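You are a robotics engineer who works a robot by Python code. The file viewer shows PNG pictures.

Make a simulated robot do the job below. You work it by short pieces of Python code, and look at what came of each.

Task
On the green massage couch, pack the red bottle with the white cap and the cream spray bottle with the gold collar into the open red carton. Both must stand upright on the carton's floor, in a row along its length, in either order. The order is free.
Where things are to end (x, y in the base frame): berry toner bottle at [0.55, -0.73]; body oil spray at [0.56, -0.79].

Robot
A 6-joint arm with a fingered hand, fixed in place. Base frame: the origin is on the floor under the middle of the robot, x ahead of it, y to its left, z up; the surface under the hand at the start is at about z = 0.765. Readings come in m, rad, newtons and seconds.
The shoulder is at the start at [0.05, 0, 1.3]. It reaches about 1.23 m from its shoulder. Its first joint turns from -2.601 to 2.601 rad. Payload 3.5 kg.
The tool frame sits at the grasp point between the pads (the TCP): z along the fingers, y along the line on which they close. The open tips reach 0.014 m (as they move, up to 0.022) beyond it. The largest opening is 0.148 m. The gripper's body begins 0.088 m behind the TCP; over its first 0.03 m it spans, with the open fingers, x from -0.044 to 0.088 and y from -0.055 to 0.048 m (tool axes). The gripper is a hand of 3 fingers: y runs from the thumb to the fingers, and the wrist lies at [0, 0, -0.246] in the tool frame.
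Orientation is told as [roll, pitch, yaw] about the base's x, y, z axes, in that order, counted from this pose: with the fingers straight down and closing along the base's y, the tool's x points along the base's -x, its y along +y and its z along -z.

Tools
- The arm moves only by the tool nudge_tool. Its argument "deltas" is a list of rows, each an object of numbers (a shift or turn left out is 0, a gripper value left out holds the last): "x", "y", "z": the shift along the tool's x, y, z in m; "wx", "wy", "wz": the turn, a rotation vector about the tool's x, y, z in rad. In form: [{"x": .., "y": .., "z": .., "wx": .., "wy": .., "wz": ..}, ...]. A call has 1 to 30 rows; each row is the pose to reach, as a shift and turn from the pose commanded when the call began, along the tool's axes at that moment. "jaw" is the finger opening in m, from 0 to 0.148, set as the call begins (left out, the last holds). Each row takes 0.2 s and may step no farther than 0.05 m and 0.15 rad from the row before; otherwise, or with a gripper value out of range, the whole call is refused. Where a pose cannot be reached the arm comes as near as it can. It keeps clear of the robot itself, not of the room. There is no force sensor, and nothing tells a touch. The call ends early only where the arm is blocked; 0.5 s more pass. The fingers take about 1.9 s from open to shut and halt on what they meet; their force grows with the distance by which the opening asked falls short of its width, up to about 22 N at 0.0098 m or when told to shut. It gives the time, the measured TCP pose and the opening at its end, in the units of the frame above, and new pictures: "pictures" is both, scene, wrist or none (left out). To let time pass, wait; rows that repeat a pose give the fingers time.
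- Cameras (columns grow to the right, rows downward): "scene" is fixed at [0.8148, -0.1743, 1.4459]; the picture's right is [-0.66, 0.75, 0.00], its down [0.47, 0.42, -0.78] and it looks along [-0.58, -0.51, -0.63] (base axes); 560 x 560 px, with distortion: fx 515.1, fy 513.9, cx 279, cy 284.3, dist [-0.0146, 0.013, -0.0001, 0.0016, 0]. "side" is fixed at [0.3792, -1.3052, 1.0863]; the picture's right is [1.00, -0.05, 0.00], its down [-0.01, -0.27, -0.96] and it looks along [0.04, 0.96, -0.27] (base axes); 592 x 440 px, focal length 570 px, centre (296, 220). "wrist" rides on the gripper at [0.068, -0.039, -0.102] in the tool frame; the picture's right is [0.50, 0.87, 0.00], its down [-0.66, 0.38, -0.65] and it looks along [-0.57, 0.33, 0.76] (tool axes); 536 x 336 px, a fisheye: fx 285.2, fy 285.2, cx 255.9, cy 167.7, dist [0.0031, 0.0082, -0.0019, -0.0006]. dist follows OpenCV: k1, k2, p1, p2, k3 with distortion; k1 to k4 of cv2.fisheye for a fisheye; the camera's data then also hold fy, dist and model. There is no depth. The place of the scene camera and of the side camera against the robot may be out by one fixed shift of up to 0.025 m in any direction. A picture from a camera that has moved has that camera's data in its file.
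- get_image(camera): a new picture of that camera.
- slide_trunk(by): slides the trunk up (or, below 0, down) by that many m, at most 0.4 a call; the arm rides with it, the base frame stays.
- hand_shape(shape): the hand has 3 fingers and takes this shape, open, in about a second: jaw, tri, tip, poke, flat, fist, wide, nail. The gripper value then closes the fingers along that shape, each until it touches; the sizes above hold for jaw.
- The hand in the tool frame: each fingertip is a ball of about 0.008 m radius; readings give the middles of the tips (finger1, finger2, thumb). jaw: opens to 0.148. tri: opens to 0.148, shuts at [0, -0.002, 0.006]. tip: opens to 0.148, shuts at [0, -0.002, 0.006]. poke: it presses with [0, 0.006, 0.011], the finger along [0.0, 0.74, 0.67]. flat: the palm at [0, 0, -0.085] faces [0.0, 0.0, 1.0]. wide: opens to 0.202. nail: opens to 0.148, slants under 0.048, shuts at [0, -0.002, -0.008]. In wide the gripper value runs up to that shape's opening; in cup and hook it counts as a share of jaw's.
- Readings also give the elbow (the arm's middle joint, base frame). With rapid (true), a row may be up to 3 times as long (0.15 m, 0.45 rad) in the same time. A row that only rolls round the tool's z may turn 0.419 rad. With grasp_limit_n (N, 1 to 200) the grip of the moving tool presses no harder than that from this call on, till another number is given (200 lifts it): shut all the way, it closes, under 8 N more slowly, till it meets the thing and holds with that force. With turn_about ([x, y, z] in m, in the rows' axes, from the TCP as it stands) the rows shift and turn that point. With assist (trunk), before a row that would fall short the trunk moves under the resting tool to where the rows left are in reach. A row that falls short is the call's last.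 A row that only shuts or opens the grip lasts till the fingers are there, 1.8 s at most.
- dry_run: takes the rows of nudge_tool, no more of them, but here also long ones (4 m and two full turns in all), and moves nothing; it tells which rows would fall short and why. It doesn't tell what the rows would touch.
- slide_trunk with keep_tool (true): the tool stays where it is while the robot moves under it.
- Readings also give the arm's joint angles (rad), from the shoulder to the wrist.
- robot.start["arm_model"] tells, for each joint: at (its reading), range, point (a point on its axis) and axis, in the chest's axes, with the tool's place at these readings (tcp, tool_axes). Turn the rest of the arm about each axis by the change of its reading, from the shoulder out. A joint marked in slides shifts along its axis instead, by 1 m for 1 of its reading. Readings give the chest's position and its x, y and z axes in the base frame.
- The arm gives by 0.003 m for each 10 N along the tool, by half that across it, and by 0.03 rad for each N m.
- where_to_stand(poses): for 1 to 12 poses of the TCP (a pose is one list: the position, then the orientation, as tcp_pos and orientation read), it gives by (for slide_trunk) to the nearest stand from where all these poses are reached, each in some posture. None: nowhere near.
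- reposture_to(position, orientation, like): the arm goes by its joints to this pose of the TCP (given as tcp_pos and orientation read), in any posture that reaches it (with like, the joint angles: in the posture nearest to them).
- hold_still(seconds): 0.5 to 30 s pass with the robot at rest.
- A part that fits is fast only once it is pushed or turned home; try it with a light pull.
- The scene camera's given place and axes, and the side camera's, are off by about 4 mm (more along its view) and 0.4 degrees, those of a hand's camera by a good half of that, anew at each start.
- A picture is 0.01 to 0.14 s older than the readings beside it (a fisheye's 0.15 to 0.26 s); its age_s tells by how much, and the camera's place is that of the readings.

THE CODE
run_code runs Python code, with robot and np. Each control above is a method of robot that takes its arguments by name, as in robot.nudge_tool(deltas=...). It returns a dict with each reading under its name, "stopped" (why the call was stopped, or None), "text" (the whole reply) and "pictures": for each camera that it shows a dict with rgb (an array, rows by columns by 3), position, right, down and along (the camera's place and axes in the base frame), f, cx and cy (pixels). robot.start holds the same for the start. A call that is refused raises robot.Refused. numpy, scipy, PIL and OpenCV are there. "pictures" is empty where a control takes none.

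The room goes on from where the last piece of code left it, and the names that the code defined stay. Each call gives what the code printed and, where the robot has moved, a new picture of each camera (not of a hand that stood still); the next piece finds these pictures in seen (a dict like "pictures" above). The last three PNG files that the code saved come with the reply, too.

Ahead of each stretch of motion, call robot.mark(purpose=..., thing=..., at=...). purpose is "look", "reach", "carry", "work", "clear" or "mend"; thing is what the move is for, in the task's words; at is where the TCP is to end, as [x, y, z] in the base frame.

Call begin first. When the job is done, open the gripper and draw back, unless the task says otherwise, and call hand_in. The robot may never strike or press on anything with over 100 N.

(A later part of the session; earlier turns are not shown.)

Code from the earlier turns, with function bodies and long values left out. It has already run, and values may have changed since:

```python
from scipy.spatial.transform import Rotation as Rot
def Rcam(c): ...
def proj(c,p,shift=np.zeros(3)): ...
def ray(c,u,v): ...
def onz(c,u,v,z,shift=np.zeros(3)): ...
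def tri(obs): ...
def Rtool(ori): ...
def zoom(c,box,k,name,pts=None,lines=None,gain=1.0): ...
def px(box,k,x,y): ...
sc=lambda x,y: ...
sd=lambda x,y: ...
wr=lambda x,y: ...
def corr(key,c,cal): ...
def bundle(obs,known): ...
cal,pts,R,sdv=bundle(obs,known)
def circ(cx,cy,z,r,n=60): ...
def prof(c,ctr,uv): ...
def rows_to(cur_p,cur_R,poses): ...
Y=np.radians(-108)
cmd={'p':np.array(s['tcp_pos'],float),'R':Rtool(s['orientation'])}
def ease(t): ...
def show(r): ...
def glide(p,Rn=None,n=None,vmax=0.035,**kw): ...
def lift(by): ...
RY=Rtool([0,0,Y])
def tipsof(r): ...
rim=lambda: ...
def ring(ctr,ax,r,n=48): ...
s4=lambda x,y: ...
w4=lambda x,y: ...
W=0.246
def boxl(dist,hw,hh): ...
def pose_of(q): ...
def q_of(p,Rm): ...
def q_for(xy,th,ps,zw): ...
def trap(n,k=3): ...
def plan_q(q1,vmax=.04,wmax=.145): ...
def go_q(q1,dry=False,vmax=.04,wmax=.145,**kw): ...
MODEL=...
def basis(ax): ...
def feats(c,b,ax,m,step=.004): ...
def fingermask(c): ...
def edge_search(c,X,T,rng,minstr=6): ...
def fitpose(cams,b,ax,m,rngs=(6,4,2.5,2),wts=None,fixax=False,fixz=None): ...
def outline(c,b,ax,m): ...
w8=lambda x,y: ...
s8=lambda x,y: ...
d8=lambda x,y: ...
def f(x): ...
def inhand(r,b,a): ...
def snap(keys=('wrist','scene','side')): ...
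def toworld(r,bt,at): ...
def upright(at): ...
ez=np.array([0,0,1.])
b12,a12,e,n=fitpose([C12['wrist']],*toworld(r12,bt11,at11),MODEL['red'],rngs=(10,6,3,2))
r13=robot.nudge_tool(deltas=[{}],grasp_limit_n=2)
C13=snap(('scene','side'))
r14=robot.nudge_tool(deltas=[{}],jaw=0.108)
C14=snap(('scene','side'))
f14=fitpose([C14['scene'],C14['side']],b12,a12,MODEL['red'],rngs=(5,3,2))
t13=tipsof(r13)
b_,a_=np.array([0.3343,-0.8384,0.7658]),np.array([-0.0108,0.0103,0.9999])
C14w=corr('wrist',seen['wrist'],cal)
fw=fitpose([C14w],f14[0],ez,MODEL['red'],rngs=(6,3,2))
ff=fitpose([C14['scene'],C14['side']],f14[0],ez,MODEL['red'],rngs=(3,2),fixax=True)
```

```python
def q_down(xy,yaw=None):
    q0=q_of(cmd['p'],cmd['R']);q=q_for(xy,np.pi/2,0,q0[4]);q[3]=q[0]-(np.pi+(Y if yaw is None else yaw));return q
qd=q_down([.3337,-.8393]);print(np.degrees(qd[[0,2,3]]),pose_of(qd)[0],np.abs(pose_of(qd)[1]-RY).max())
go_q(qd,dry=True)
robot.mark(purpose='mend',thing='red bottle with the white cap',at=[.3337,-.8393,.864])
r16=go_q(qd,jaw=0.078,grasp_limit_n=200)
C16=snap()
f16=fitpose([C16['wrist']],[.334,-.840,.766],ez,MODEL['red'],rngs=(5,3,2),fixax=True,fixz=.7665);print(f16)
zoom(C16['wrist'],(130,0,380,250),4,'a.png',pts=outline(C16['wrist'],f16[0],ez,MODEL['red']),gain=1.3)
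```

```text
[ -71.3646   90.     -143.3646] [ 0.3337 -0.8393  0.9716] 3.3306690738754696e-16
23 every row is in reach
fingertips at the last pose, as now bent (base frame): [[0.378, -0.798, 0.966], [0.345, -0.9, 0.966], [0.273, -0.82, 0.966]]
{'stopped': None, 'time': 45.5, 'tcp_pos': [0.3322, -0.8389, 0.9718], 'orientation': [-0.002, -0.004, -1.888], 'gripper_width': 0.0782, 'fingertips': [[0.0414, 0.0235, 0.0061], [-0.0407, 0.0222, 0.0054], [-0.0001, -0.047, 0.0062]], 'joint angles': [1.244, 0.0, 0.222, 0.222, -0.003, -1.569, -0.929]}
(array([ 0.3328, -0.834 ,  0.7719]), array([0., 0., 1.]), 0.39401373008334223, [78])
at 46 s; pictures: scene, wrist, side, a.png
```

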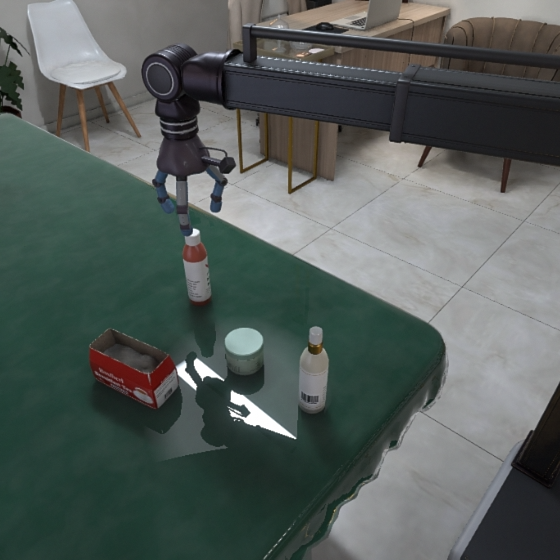

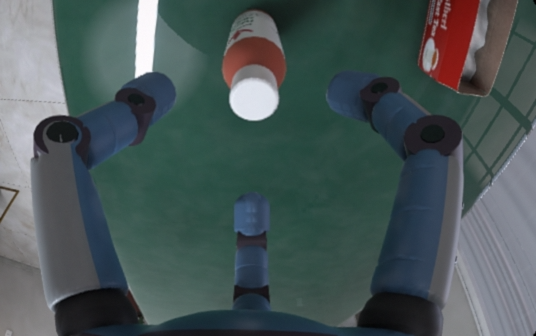

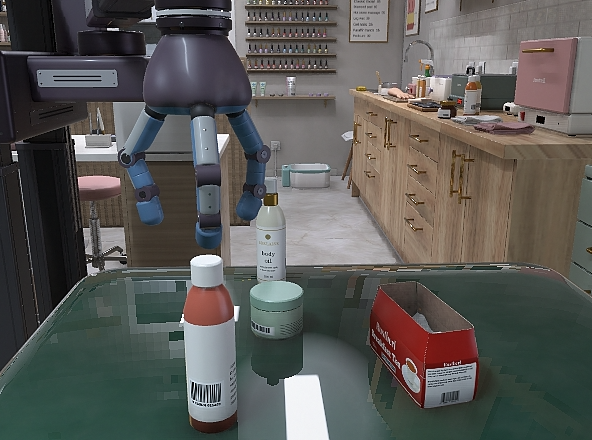

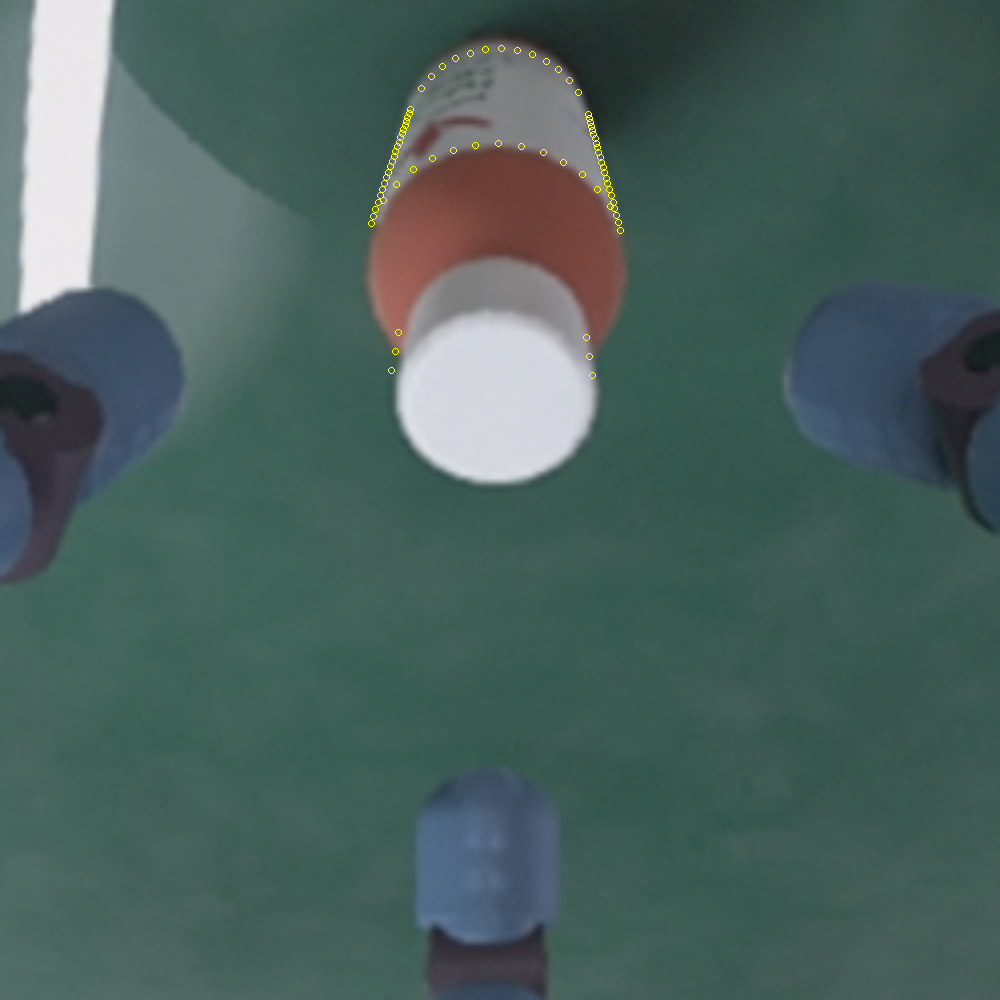

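```python
print('cap',onz(C16['wrist'],253.75,98.5,.928))
robot.mark(purpose='mend',thing='red bottle with the white cap',at=[.3337,-.8393,.864])
r17=lift(-0.108)
C17=snap()
f17=fitpose([C17['wrist']],[.3335,-.838,.766],ez,MODEL['red'],rngs=(8,5,3,2));print(f17)
bt,at=inhand(r17,*f17[:2]);print(bt,at,'axis at tips',bt+at*(0.006-bt[2])/at[2])
zoom(C17['wrist'],(90,20,420,320),4,'a.png',pts=outline(C17['wrist'],*f17[:2],MODEL['red']),gain=1.3)
```

```text
cap [ 0.334  -0.8362  0.928 ]
{'stopped': None, 'time': 47.3, 'tcp_pos': [0.332, -0.8385, 0.8629], 'orientation': [-0.004, -0.004, -1.888], 'gripper_width': 0.0782, 'fingertips': [[0.0414, 0.0235, 0.0061], [-0.0407, 0.0222, 0.0054], [-0.0001, -0.047, 0.0062]], 'joint angles': [1.246, 0.0, 0.222, 0.222, -0.005, -1.569, -0.929]}
(array([ 0.3327, -0.8388,  0.7669]), array([0.0025, 0.0014, 1.    ]), 0.1033179980490659, [78])
[0.0004 0.0011 0.096 ] [-0.0019 -0.0021 -1.    ] axis at tips [0.0002 0.001  0.006 ]
at 47 s; pictures: scene, wrist, side, a.png
```

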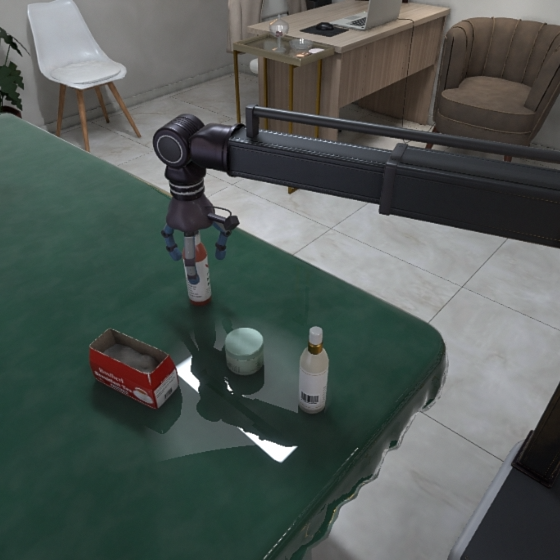

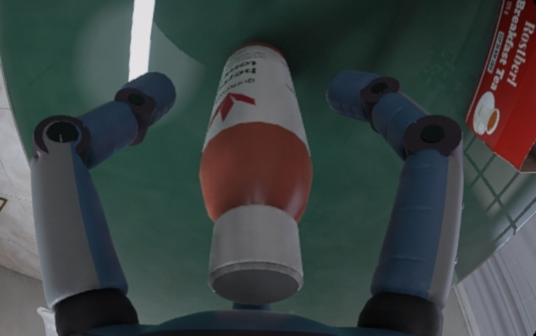

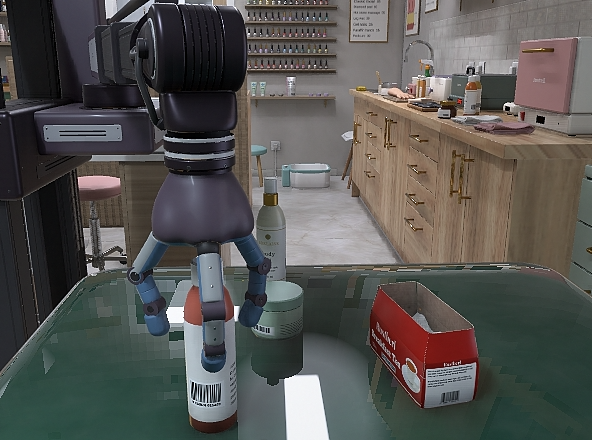

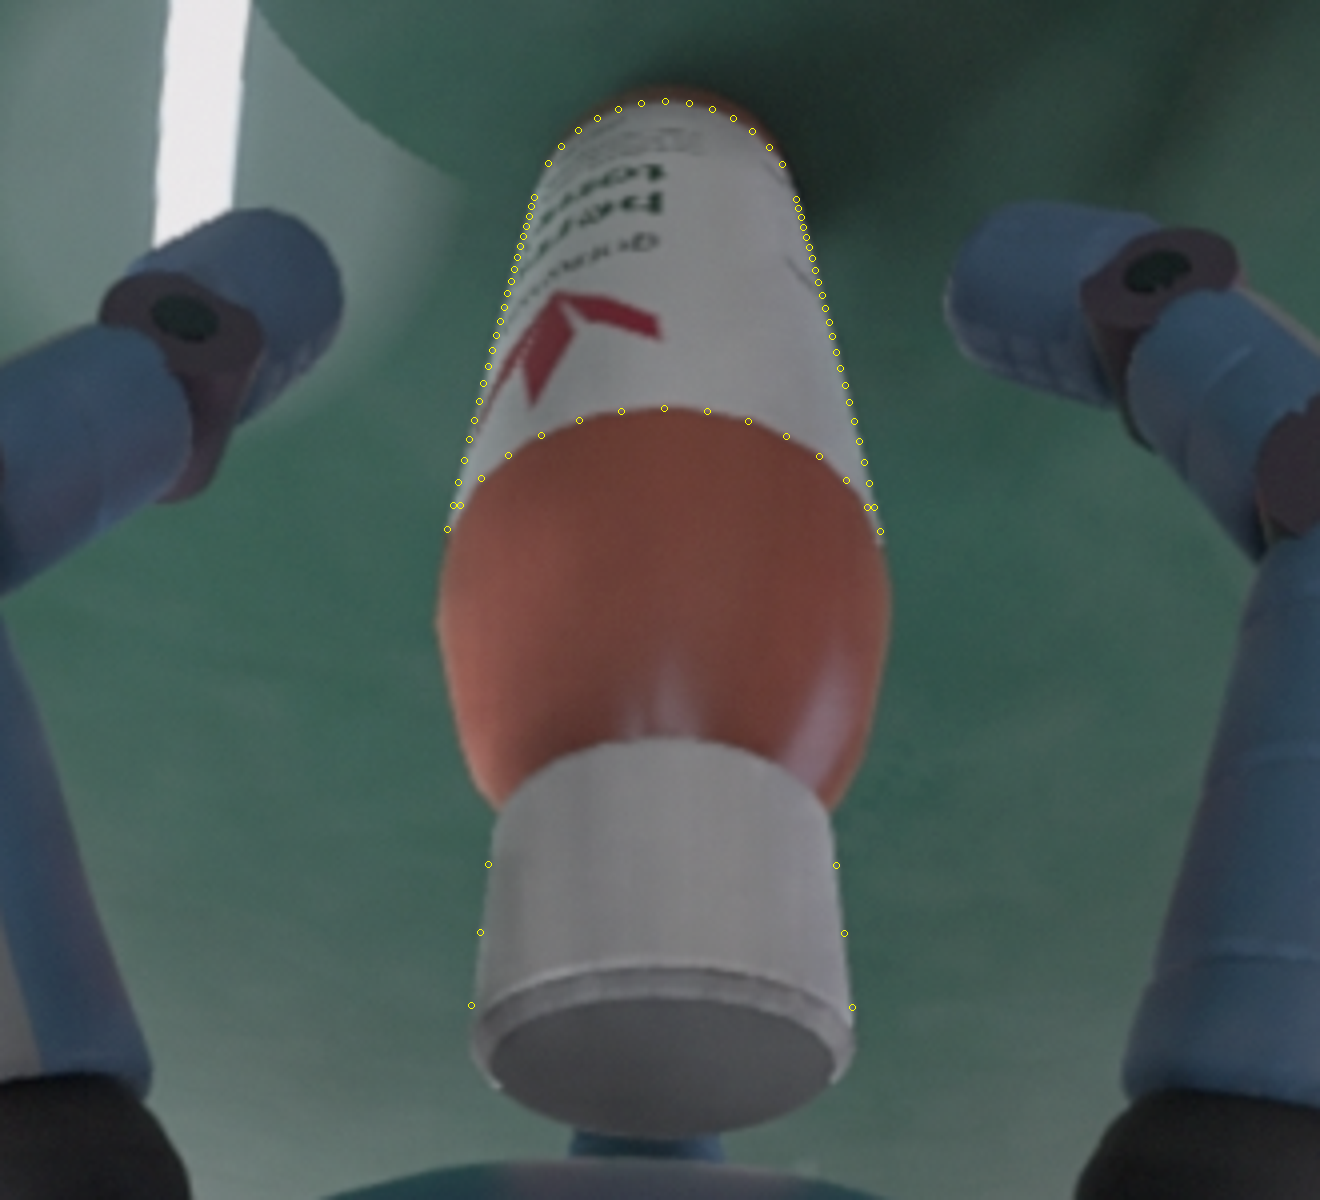

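```python
bt17,at17=bt,at
def radii(r): return np.linalg.norm(np.array(r['fingertips'])[:,:2],axis=1)
def settle(r,nmax=4):
    prev=np.array(r['fingertips']);print(r['time'],r['gripper_width'],radii(r),prev.ravel())
    for i in range(nmax):
        r=robot.hold_still(seconds=0.5);f=np.array(r['fingertips']);print(r['time'],r['gripper_width'],radii(r),f.ravel())
        if np.abs(f-prev).max()<0.0005 or np.ptp(radii(r))>.008: break
        prev=f
    return r
robot.mark(purpose='mend',thing='red bottle with the white cap',at=[.332,-.8385,.863])
r18=settle(robot.nudge_tool(deltas=[{}],jaw=0.0,grasp_limit_n=200))
C18=snap()
f18=fitpose([C18['wrist']],*f17[:2],MODEL['red'],rngs=(8,5,3,2));print(f18)
bt18,at18=inhand(r18,*f18[:2]);print(bt18,at18)
```

```text
49.3 0.0402 [0.0288 0.0284 0.0244] [ 0.0251  0.0141  0.0059 -0.0249  0.0136  0.0057 -0.0002 -0.0244  0.0048]
49.8 0.0406 [0.0288 0.0284 0.0244] [ 0.0251  0.0141  0.0059 -0.0249  0.0136  0.0057 -0.0002 -0.0244  0.0048]
(array([ 0.3319, -0.8389,  0.7663]), array([0.0149, 0.0006, 0.9999]), 0.13360433077200345, [58])
[0.0001 0.0003 0.0964] [ 0.0012  0.01   -0.9999]
at 50 s; pictures: scene, wrist, side
```

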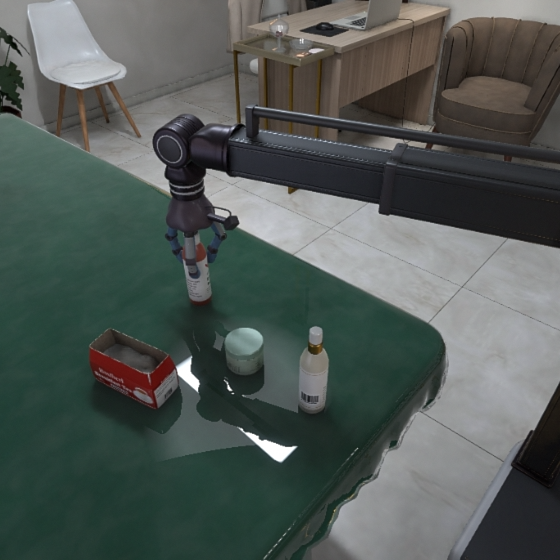

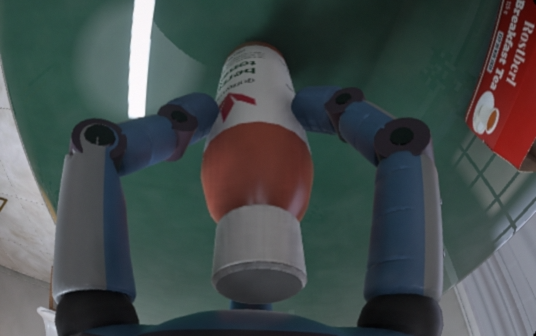

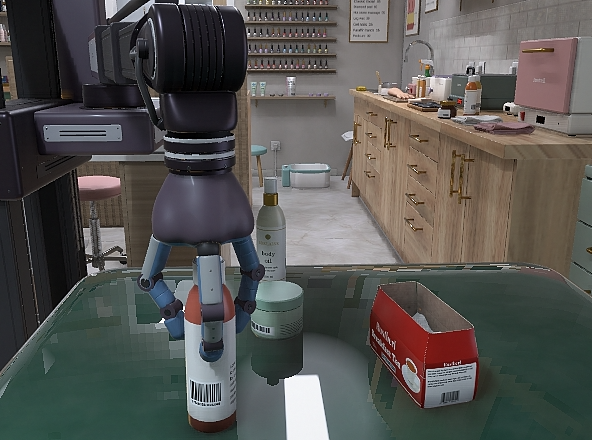

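```python
def track(r,bt,at,m='red',rngs=(8,5,3,2)):
    c=snap(('wrist',))['wrist']
    f=fitpose([c],*toworld(r,bt,at),MODEL[m],rngs=rngs);bt,at=inhand(r,*f[:2])
    print(r['time'],'w',r['gripper_width'],radii(r),'base in hand',bt,'axis',at,'world',f[0],f[1],round(f[2],2),f[3]);return bt,at,c
robot.mark(purpose='mend',thing='red bottle with the white cap',at=[.332,-.8385,.869])
r19=lift(0.006)
bt19,at19,c19=track(r19,bt18,at18)
r19=robot.hold_still(seconds=1.0)
bt19,at19,c19=track(r19,bt19,at19)
```

```text
{'stopped': None, 'time': 50.8, 'tcp_pos': [0.3318, -0.8384, 0.869], 'orientation': [-0.004, -0.004, -1.888], 'gripper_width': 0.0406, 'fingertips': [[0.0251, 0.0141, 0.0059], [-0.0249, 0.0136, 0.0057], [-0.0002, -0.0244, 0.0048]], 'joint angles': [1.246, 0.0, 0.222, 0.222, -0.005, -1.569, -0.929]}
50.8 w 0.0406 [0.0288 0.0284 0.0244] base in hand [0.0003 0.0014 0.096 ] axis [ 0.001   0.0142 -0.9999] world [ 0.3327 -0.8388  0.773 ] [ 0.0189 -0.0009  0.9998] 0.14 [58]
51.8 w 0.0406 [0.03   0.0284 0.0244] base in hand [0.0002 0.0015 0.0959] axis [ 0.0009  0.0148 -0.9999] world [ 0.3329 -0.8389  0.773 ] [ 0.0194 -0.0012  0.9998] 0.12 [59]
at 52 s; pictures: scene, wrist, side
```

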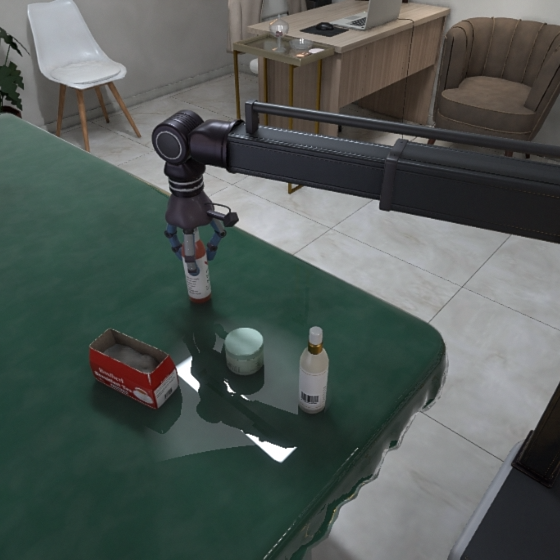

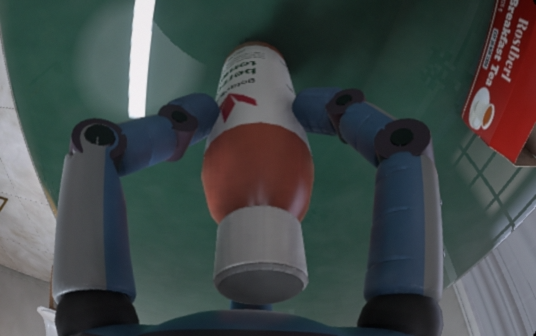

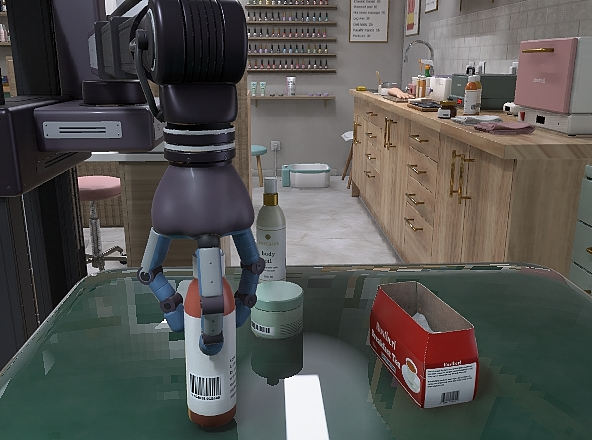

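```python
robot.mark(purpose='carry',thing='red bottle with the white cap',at=[.332,-.8385,.953])
r20=lift(0.084)
bt20,at20,c20=track(r20,bt19,at19)
```

```text
{'stopped': None, 'time': 53.2, 'tcp_pos': [0.3315, -0.8388, 0.9546], 'orientation': [-0.002, -0.004, -1.888], 'gripper_width': 0.0406, 'fingertips': [[0.0259, 0.0152, 0.0058], [-0.0249, 0.0136, 0.0057], [-0.0002, -0.0244, 0.0048]], 'joint angles': [1.246, 0.0, 0.222, 0.222, -0.003, -1.569, -0.929]}
53.2 w 0.0406 [0.03   0.0284 0.0244] base in hand [0.0011 0.0017 0.0968] axis [ 0.0012  0.016  -0.9999] world [ 0.3332 -0.8386  0.8578] [ 0.0187 -0.0007  0.9998] 0.12 [59]
at 53 s; pictures: scene, wrist, side
```

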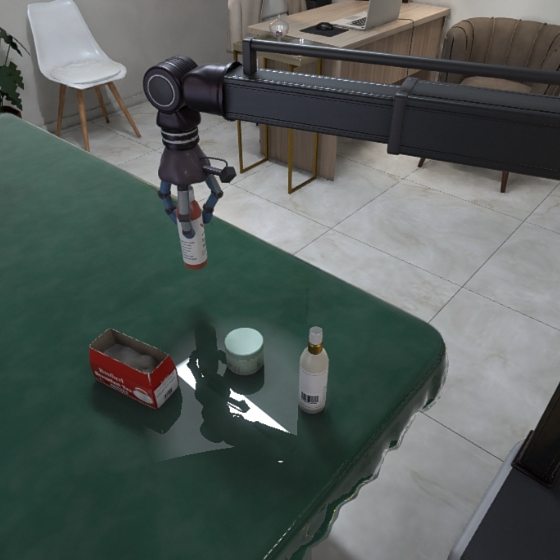

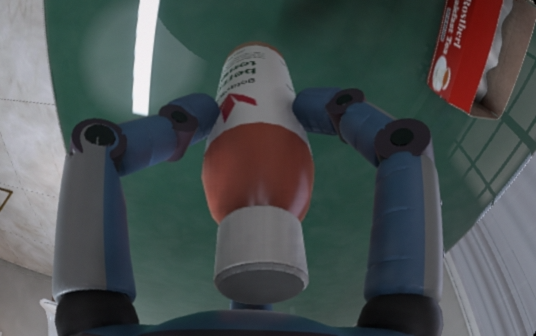

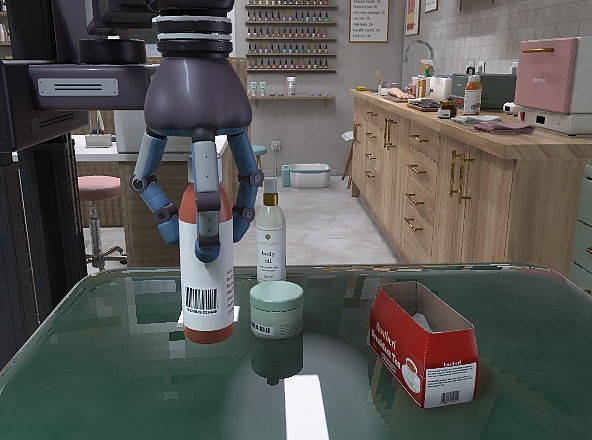

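```python
def align(a,b):
    v=np.cross(a,b);s_=np.linalg.norm(v)
    return Rot.from_rotvec(v/s_*np.arctan2(s_,a@b)).as_matrix() if s_>1e-9 else np.eye(3)
def glide_w(p,Rn,n,**kw):
    """straight TCP path with the wrist height kept (the arm has no lift of its own)"""
    zw=(cmd['p']-W*cmd['R'][:,2])[2];w=Rot.from_matrix(cmd['R'].T@Rn).as_rotvec();poses=[]
    for i in range(n):
        t=ease((i+1)/n);Rm=cmd['R']@Rot.from_rotvec(w*t).as_matrix();q=cmd['p']+(np.r_[p[:2],0]-cmd['p'])*t;q[2]=zw+W*Rm[2,2];poses.append((q,Rm))
    r=robot.nudge_tool(deltas=rows_to(cmd['p'],cmd['R'],poses),**kw);cmd['p'],cmd['R']=poses[-1];show(r);return r
ctr=np.mean([pts[n] for n in 'ABCD'],0);ca=np.radians(102.0);eL=np.array([np.cos(ca),np.sin(ca),0]);eW=np.array([eL[1],-eL[0],0])
tgt=ctr+eL*.030+eW*.0005
Rn=align(RY@at20,ez)@RY
pT=tgt-Rn@bt20;print(tgt,pT)
robot.mark(purpose='carry',thing='red bottle with the white cap',at=[float(pT[0]),float(pT[1]),.954])
r21=glide_w(pT,Rn,13)
bt21,at21,c21=track(r21,bt20,at20)
```

```text
[ 0.5464 -0.7303  0.844 ] [ 0.5429 -0.7304  0.9408]
{'stopped': None, 'time': 56.2, 'tcp_pos': [0.5412, -0.7314, 0.9529], 'orientation': [0.02, 0.001, -1.88], 'gripper_width': 0.0403, 'fingertips': [[0.0259, 0.0152, 0.0058], [-0.0254, 0.0144, 0.0058], [-0.0003, -0.0239, 0.0053]], 'joint angles': [0.983, 0.0, 0.218, 0.218, 0.012, -1.557, -0.674]}
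56.2 w 0.0403 [0.03   0.0292 0.0239] base in hand [0.0019 0.0003 0.0957] axis [ 0.002   0.0178 -0.9998] world [ 0.5439 -0.7302  0.8573] [-0.0017  0.0016  1.    ] 0.25 [57]
at 56 s; pictures: scene, wrist, side
```

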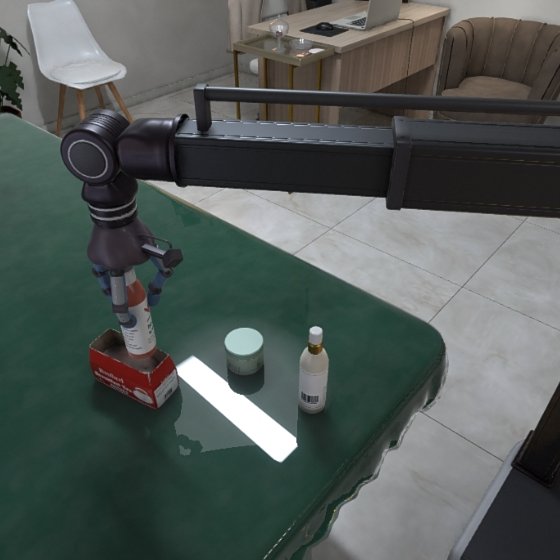

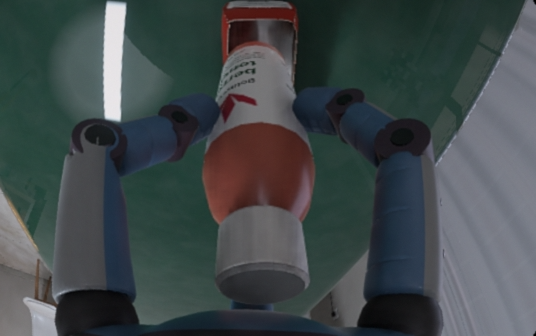

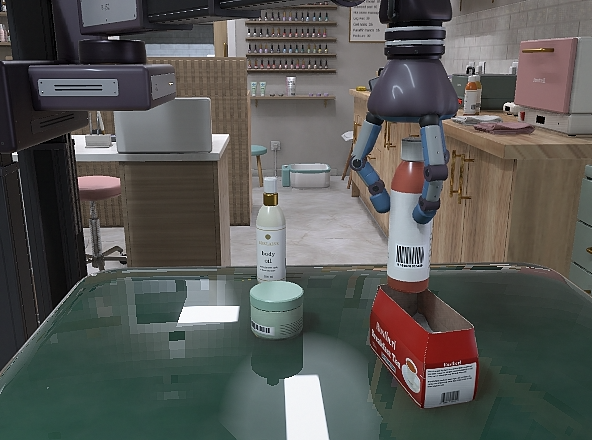

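```python
C21={k:corr(k,seen[k],cal) for k in seen}
b21,a21=toworld(r21,bt21,at21)
zoom(c21,(205,0,315,105),12,'a.png',gain=1.6)
zoom(c21,(205,0,315,105),12,'b.png',gain=1.6,lines=[proj(c21,rim()),proj(c21,circ(*b21[:2],.844,.0232)),proj(c21,circ(*b21[:2],b21[2]+.0135,.0232))])
zoom(C21['side'],(360,240,490,370),9,'c.png',gain=1.4,lines=[proj(C21['side'],rim()),proj(C21['side'],circ(*b21[:2],.844,.0232))])
f=fitpose([C21['scene'],C21['side']],b21,a21,MODEL['red'],rngs=(3,2));print(f)
print((b21-ctr)@eW,(b21-ctr)@eL,(f[0]-ctr)@eW,(f[0]-ctr)@eL)
```

```text
(array([ 0.5421, -0.7325,  0.8557]), array([-0.0008, -0.0038,  1.    ]), 0.2047197157040344, [66, 58])
-0.0019365090280109765 0.030652271507937263 -0.004144821832315665 0.02878270103398298
at 56 s; pictures: a.png, b.png, c.png
```

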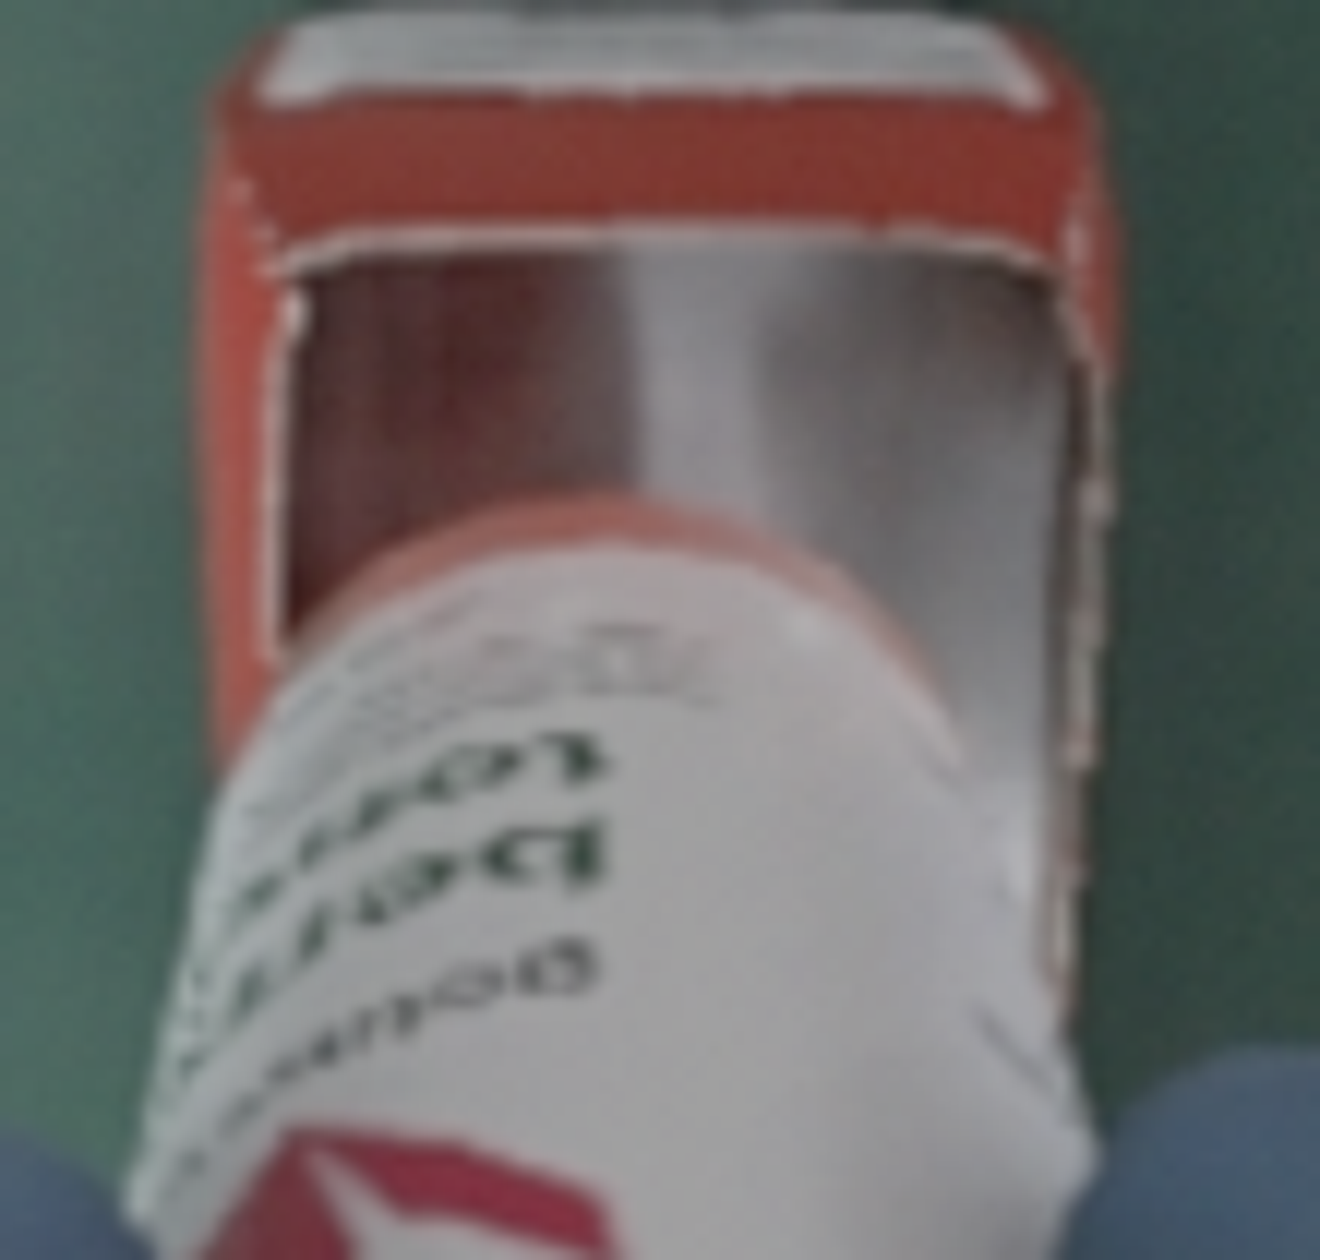

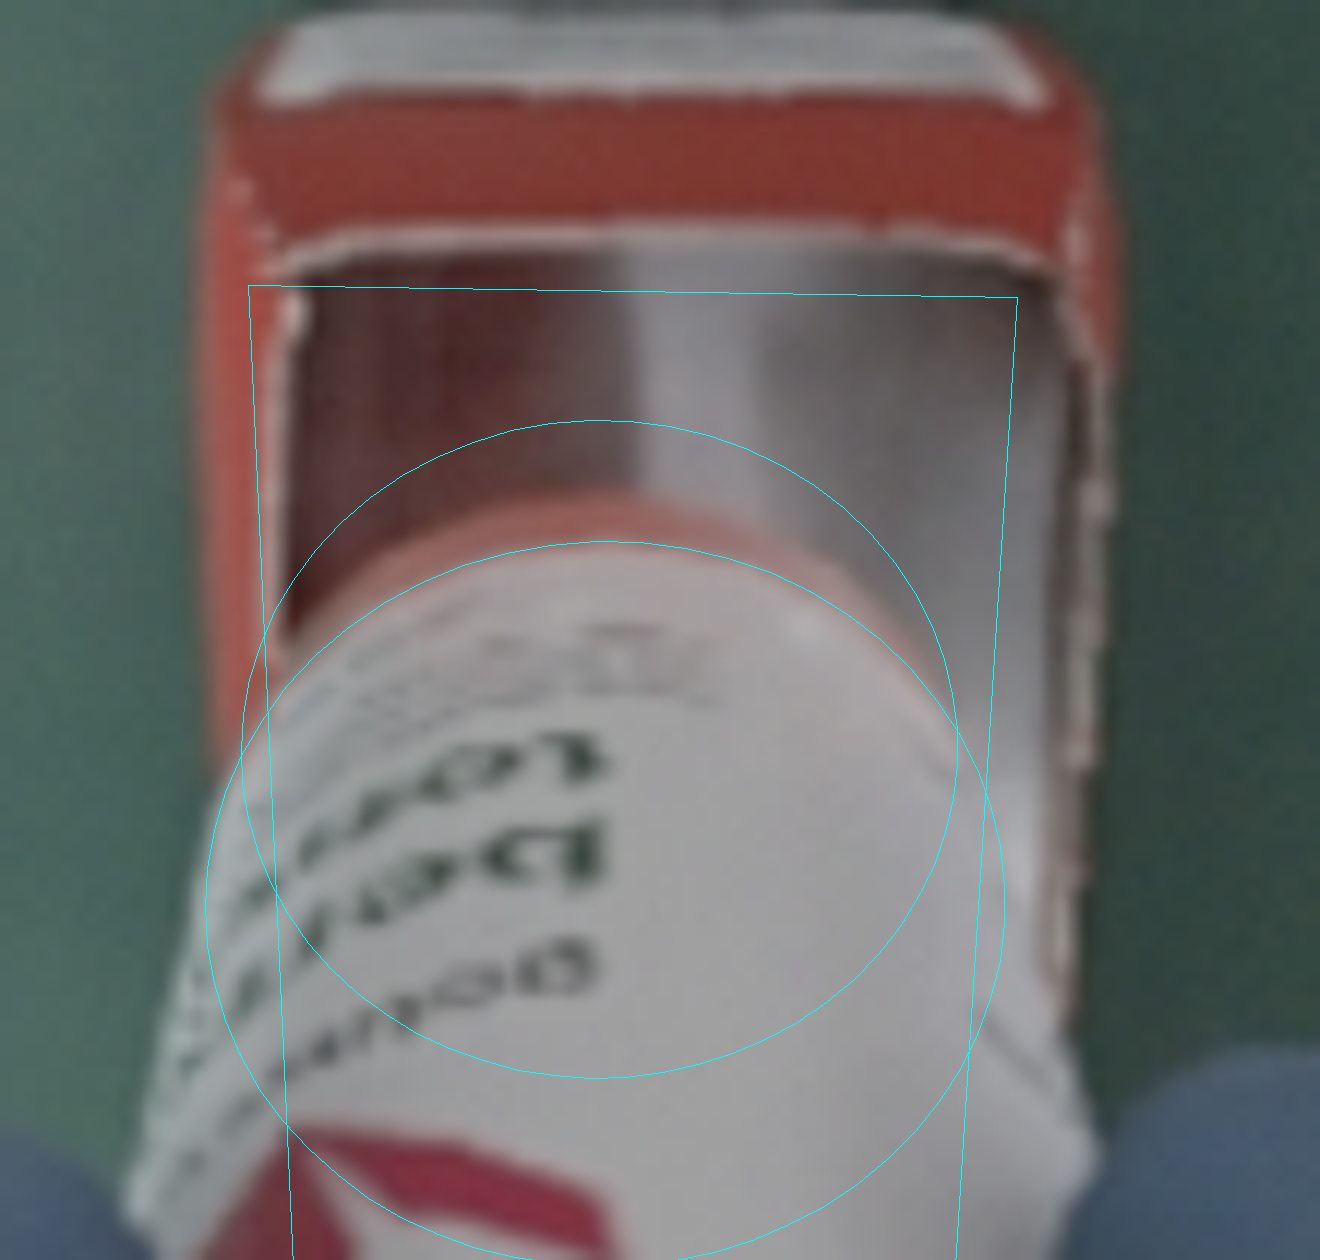

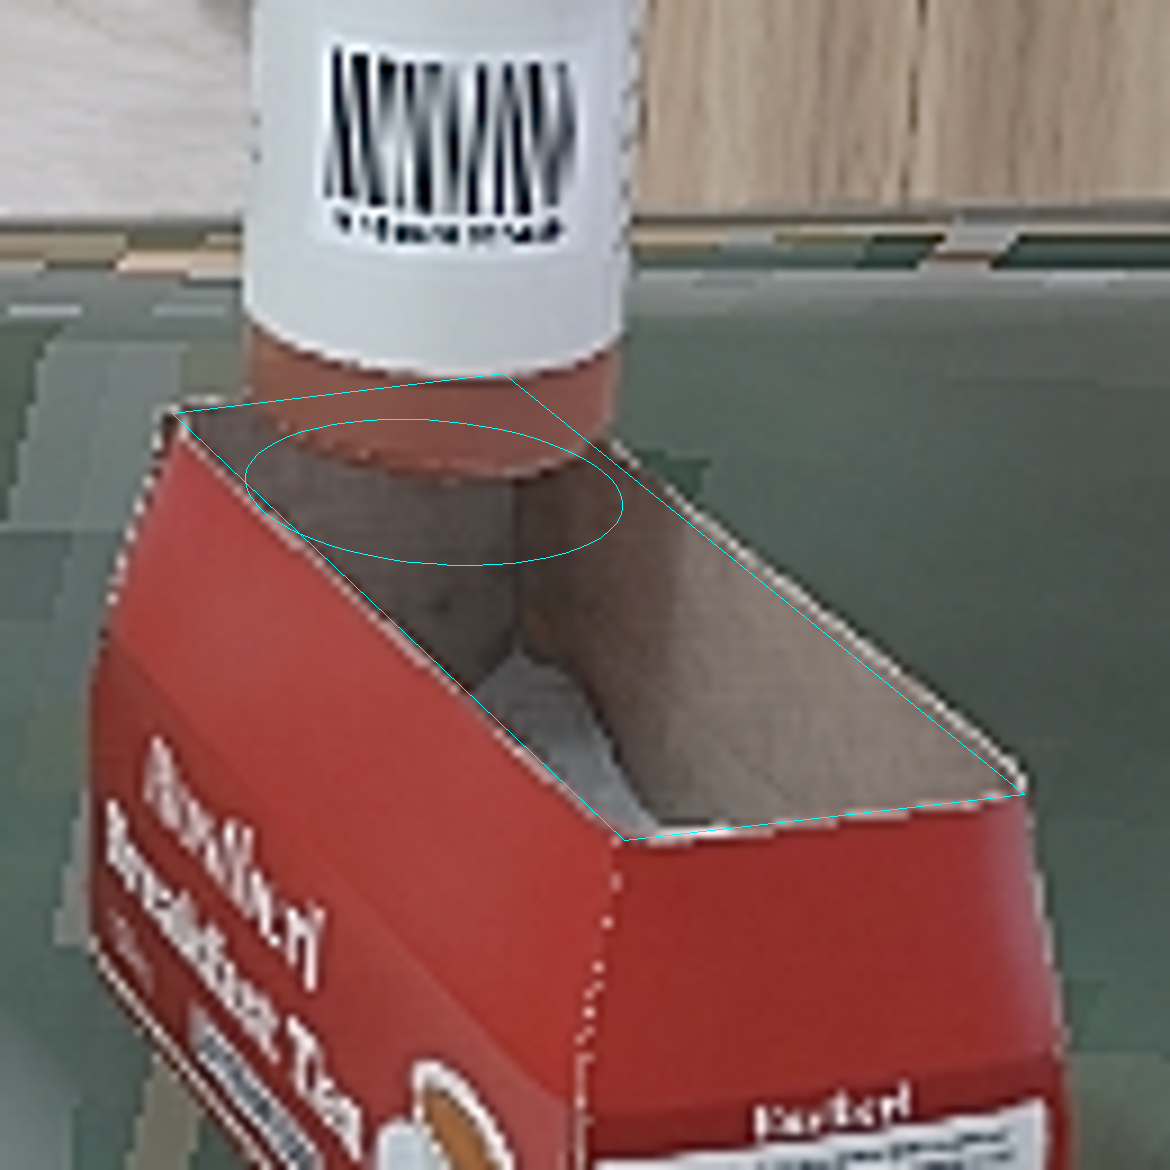

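```python
pT=cmd['p']+eW*.0045
robot.mark(purpose='carry',thing='red bottle with the white cap',at=[float(v) for v in pT])
r22=glide_w(pT,cmd['R'],2)
bt22,at22,c22=track(r22,bt21,at21,rngs=(3,2))
b22,a22=toworld(r22,bt22,at22)
C22=snap(('scene','side'))
zoom(c22,(205,0,315,105),12,'a.png',gain=1.6,lines=[proj(c22,circ(*b22[:2],.844,.0232)),proj(c22,circ(*b22[:2],b22[2]+.0135,.0232))])
f=fitpose([C22['scene'],C22['side']],b22,a22,MODEL['red'],rngs=(3,2));print(f)
print((b22-ctr)@eW,(b22-ctr)@eL,(f[0]-ctr)@eW,(f[0]-ctr)@eL)
```

```text
{'stopped': None, 'time': 57.1, 'tcp_pos': [0.5446, -0.729, 0.954], 'orientation': [0.02, 0.001, -1.88], 'gripper_width': 0.0404, 'fingertips': [[0.0259, 0.0152, 0.0058], [-0.0254, 0.0144, 0.0058], [-0.0003, -0.0239, 0.0053]], 'joint angles': [0.977, 0.0, 0.22, 0.22, 0.012, -1.557, -0.667]}
57.1 w 0.0404 [0.03   0.0292 0.0239] base in hand [0.0016 0.0032 0.0948] axis [ 0.0056  0.0053 -1.    ] world [ 0.5499 -0.729   0.8593] [-0.0125  0.0089  0.9999] 0.3 [51]
(array([ 0.5473, -0.7312,  0.8558]), array([ 0.0021, -0.0032,  1.    ]), 0.2368657301917313, [65, 60])
0.004228227081334142 0.030565378603986365 0.00119912782234207 0.028885401935691855
at 57 s; pictures: scene, wrist, side, a.png
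```

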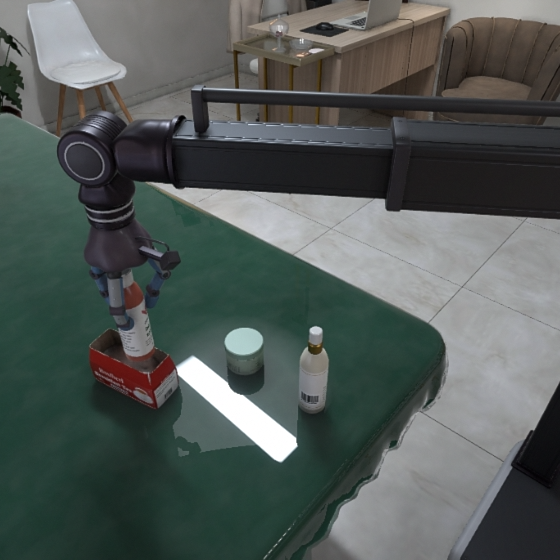

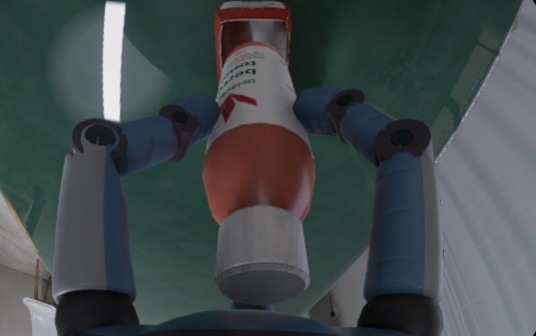

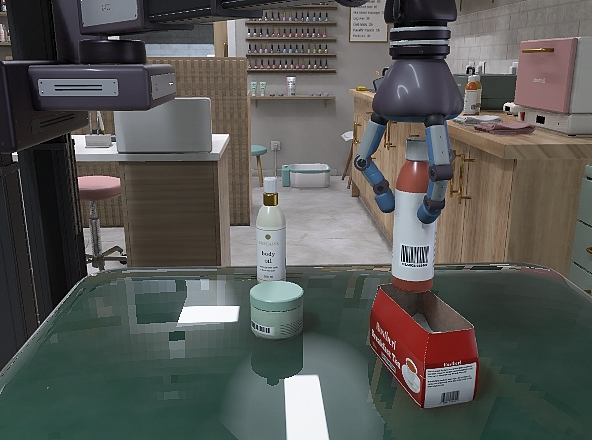

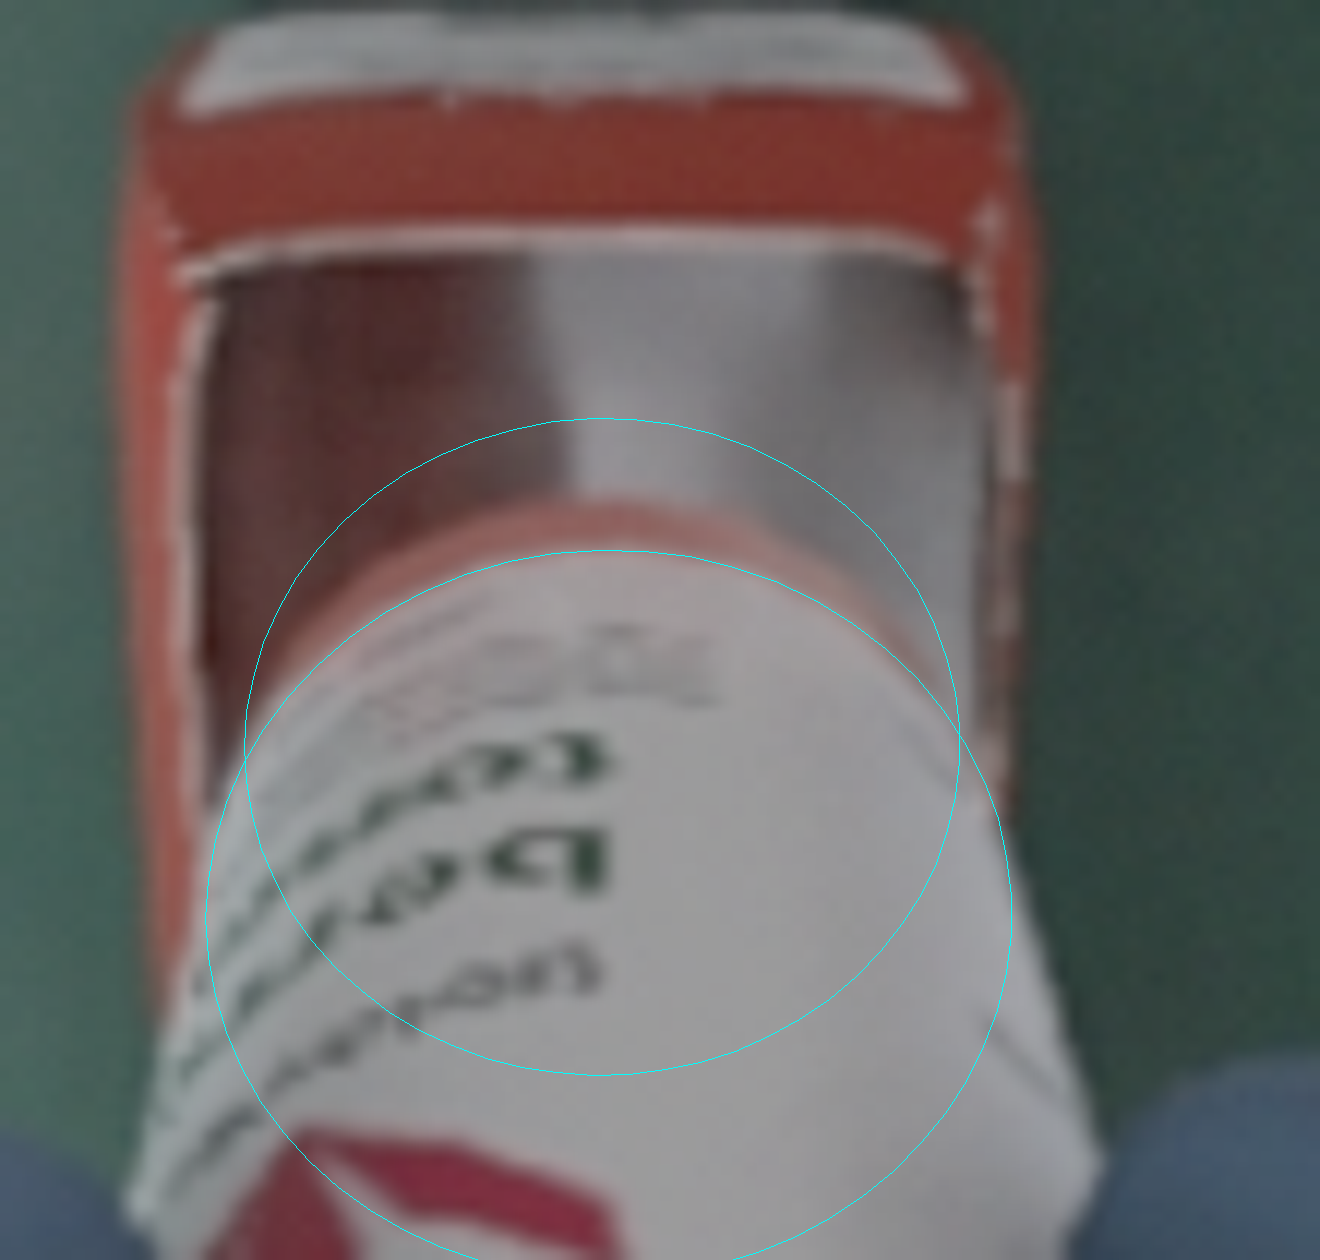

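```python
robot.mark(purpose='carry',thing='red bottle with the white cap',at=[.547,-.730,.866])
btr,atr=bt21,at21
def check(r,ref,m='red'):
    bt,at,c=track(r,*ref,m=m,rngs=(5,3,2));cc=snap(('scene','side'))
    f=fitpose([cc['scene'],cc['side']],*toworld(r,*ref),MODEL[m+'_in'],rngs=(4,3,2));print('  fixed',f)
    return bt,at,c,cc,f
MODEL['red_in']=dict(sil=[(.07,.108,.0232),(.146,.159,.0142)],rings=[(.111,.0232)],H=.163)
r23=lift(-0.028)
o23=check(r23,(btr,atr))
```

```text
{'stopped': None, 'time': 58.0, 'tcp_pos': [0.5453, -0.7277, 0.9269], 'orientation': [0.02, 0.001, -1.88], 'gripper_width': 0.0404, 'fingertips': [[0.0259, 0.0152, 0.0058], [-0.0254, 0.0144, 0.0058], [-0.0003, -0.0239, 0.0053]], 'joint angles': [0.977, 0.0, 0.218, 0.218, 0.012, -1.557, -0.668]}
58.0 w 0.0404 [0.03   0.0292 0.0239] base in hand [0.0009 0.0021 0.0988] axis [-0.0077  0.0218 -0.9997] world [ 0.5495 -0.728   0.8282] [-0.0009 -0.0088  1.    ] 0.26 [58]
  fixed (array([ 0.5465, -0.7325,  0.8273]), array([0.0027, 0.0085, 1.    ]), 0.208819908949418, [28, 19])
at 58 s; pictures: scene, wrist, side
```

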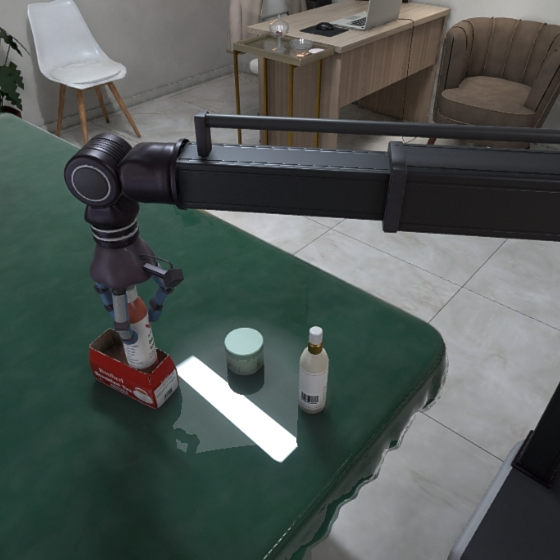

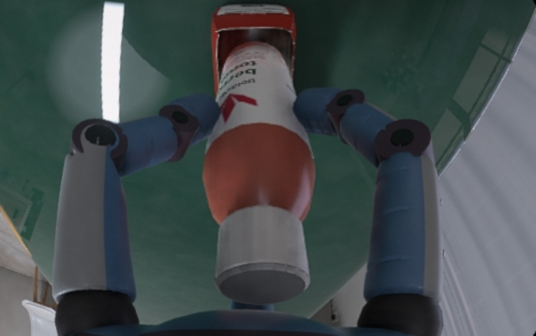

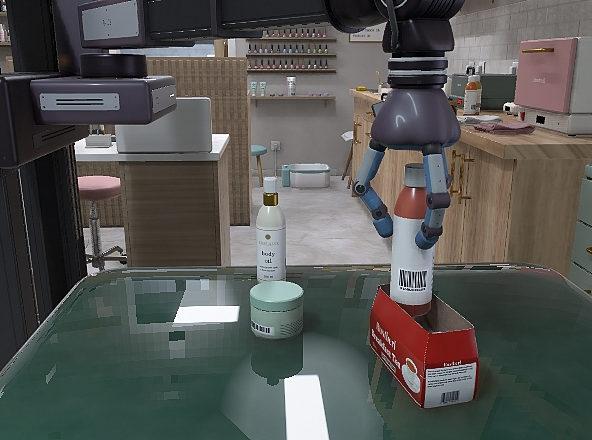

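```python
r24=lift(-0.028)
o24=check(r24,(btr,atr))
```

```text
{'stopped': None, 'time': 59.1, 'tcp_pos': [0.5452, -0.7285, 0.8976], 'orientation': [0.02, 0.001, -1.88], 'gripper_width': 0.0404, 'fingertips': [[0.0259, 0.0152, 0.0058], [-0.0254, 0.0144, 0.0058], [-0.0003, -0.0239, 0.0053]], 'joint angles': [0.977, 0.0, 0.218, 0.218, 0.012, -1.557, -0.668]}
59.1 w 0.0404 [0.03   0.0292 0.0239] base in hand [ 0.0014 -0.0006  0.0982] axis [-0.0121  0.0284 -0.9995] world [ 0.5469 -0.7275  0.7994] [ 0.004  -0.015   0.9999] 0.25 [59]
  fixed (array([ 0.5461, -0.7339,  0.799 ]), array([0.0085, 0.0165, 0.9998]), 0.4357113950163358, [30, 22])
at 59 s; pictures: scene, wrist, side
```

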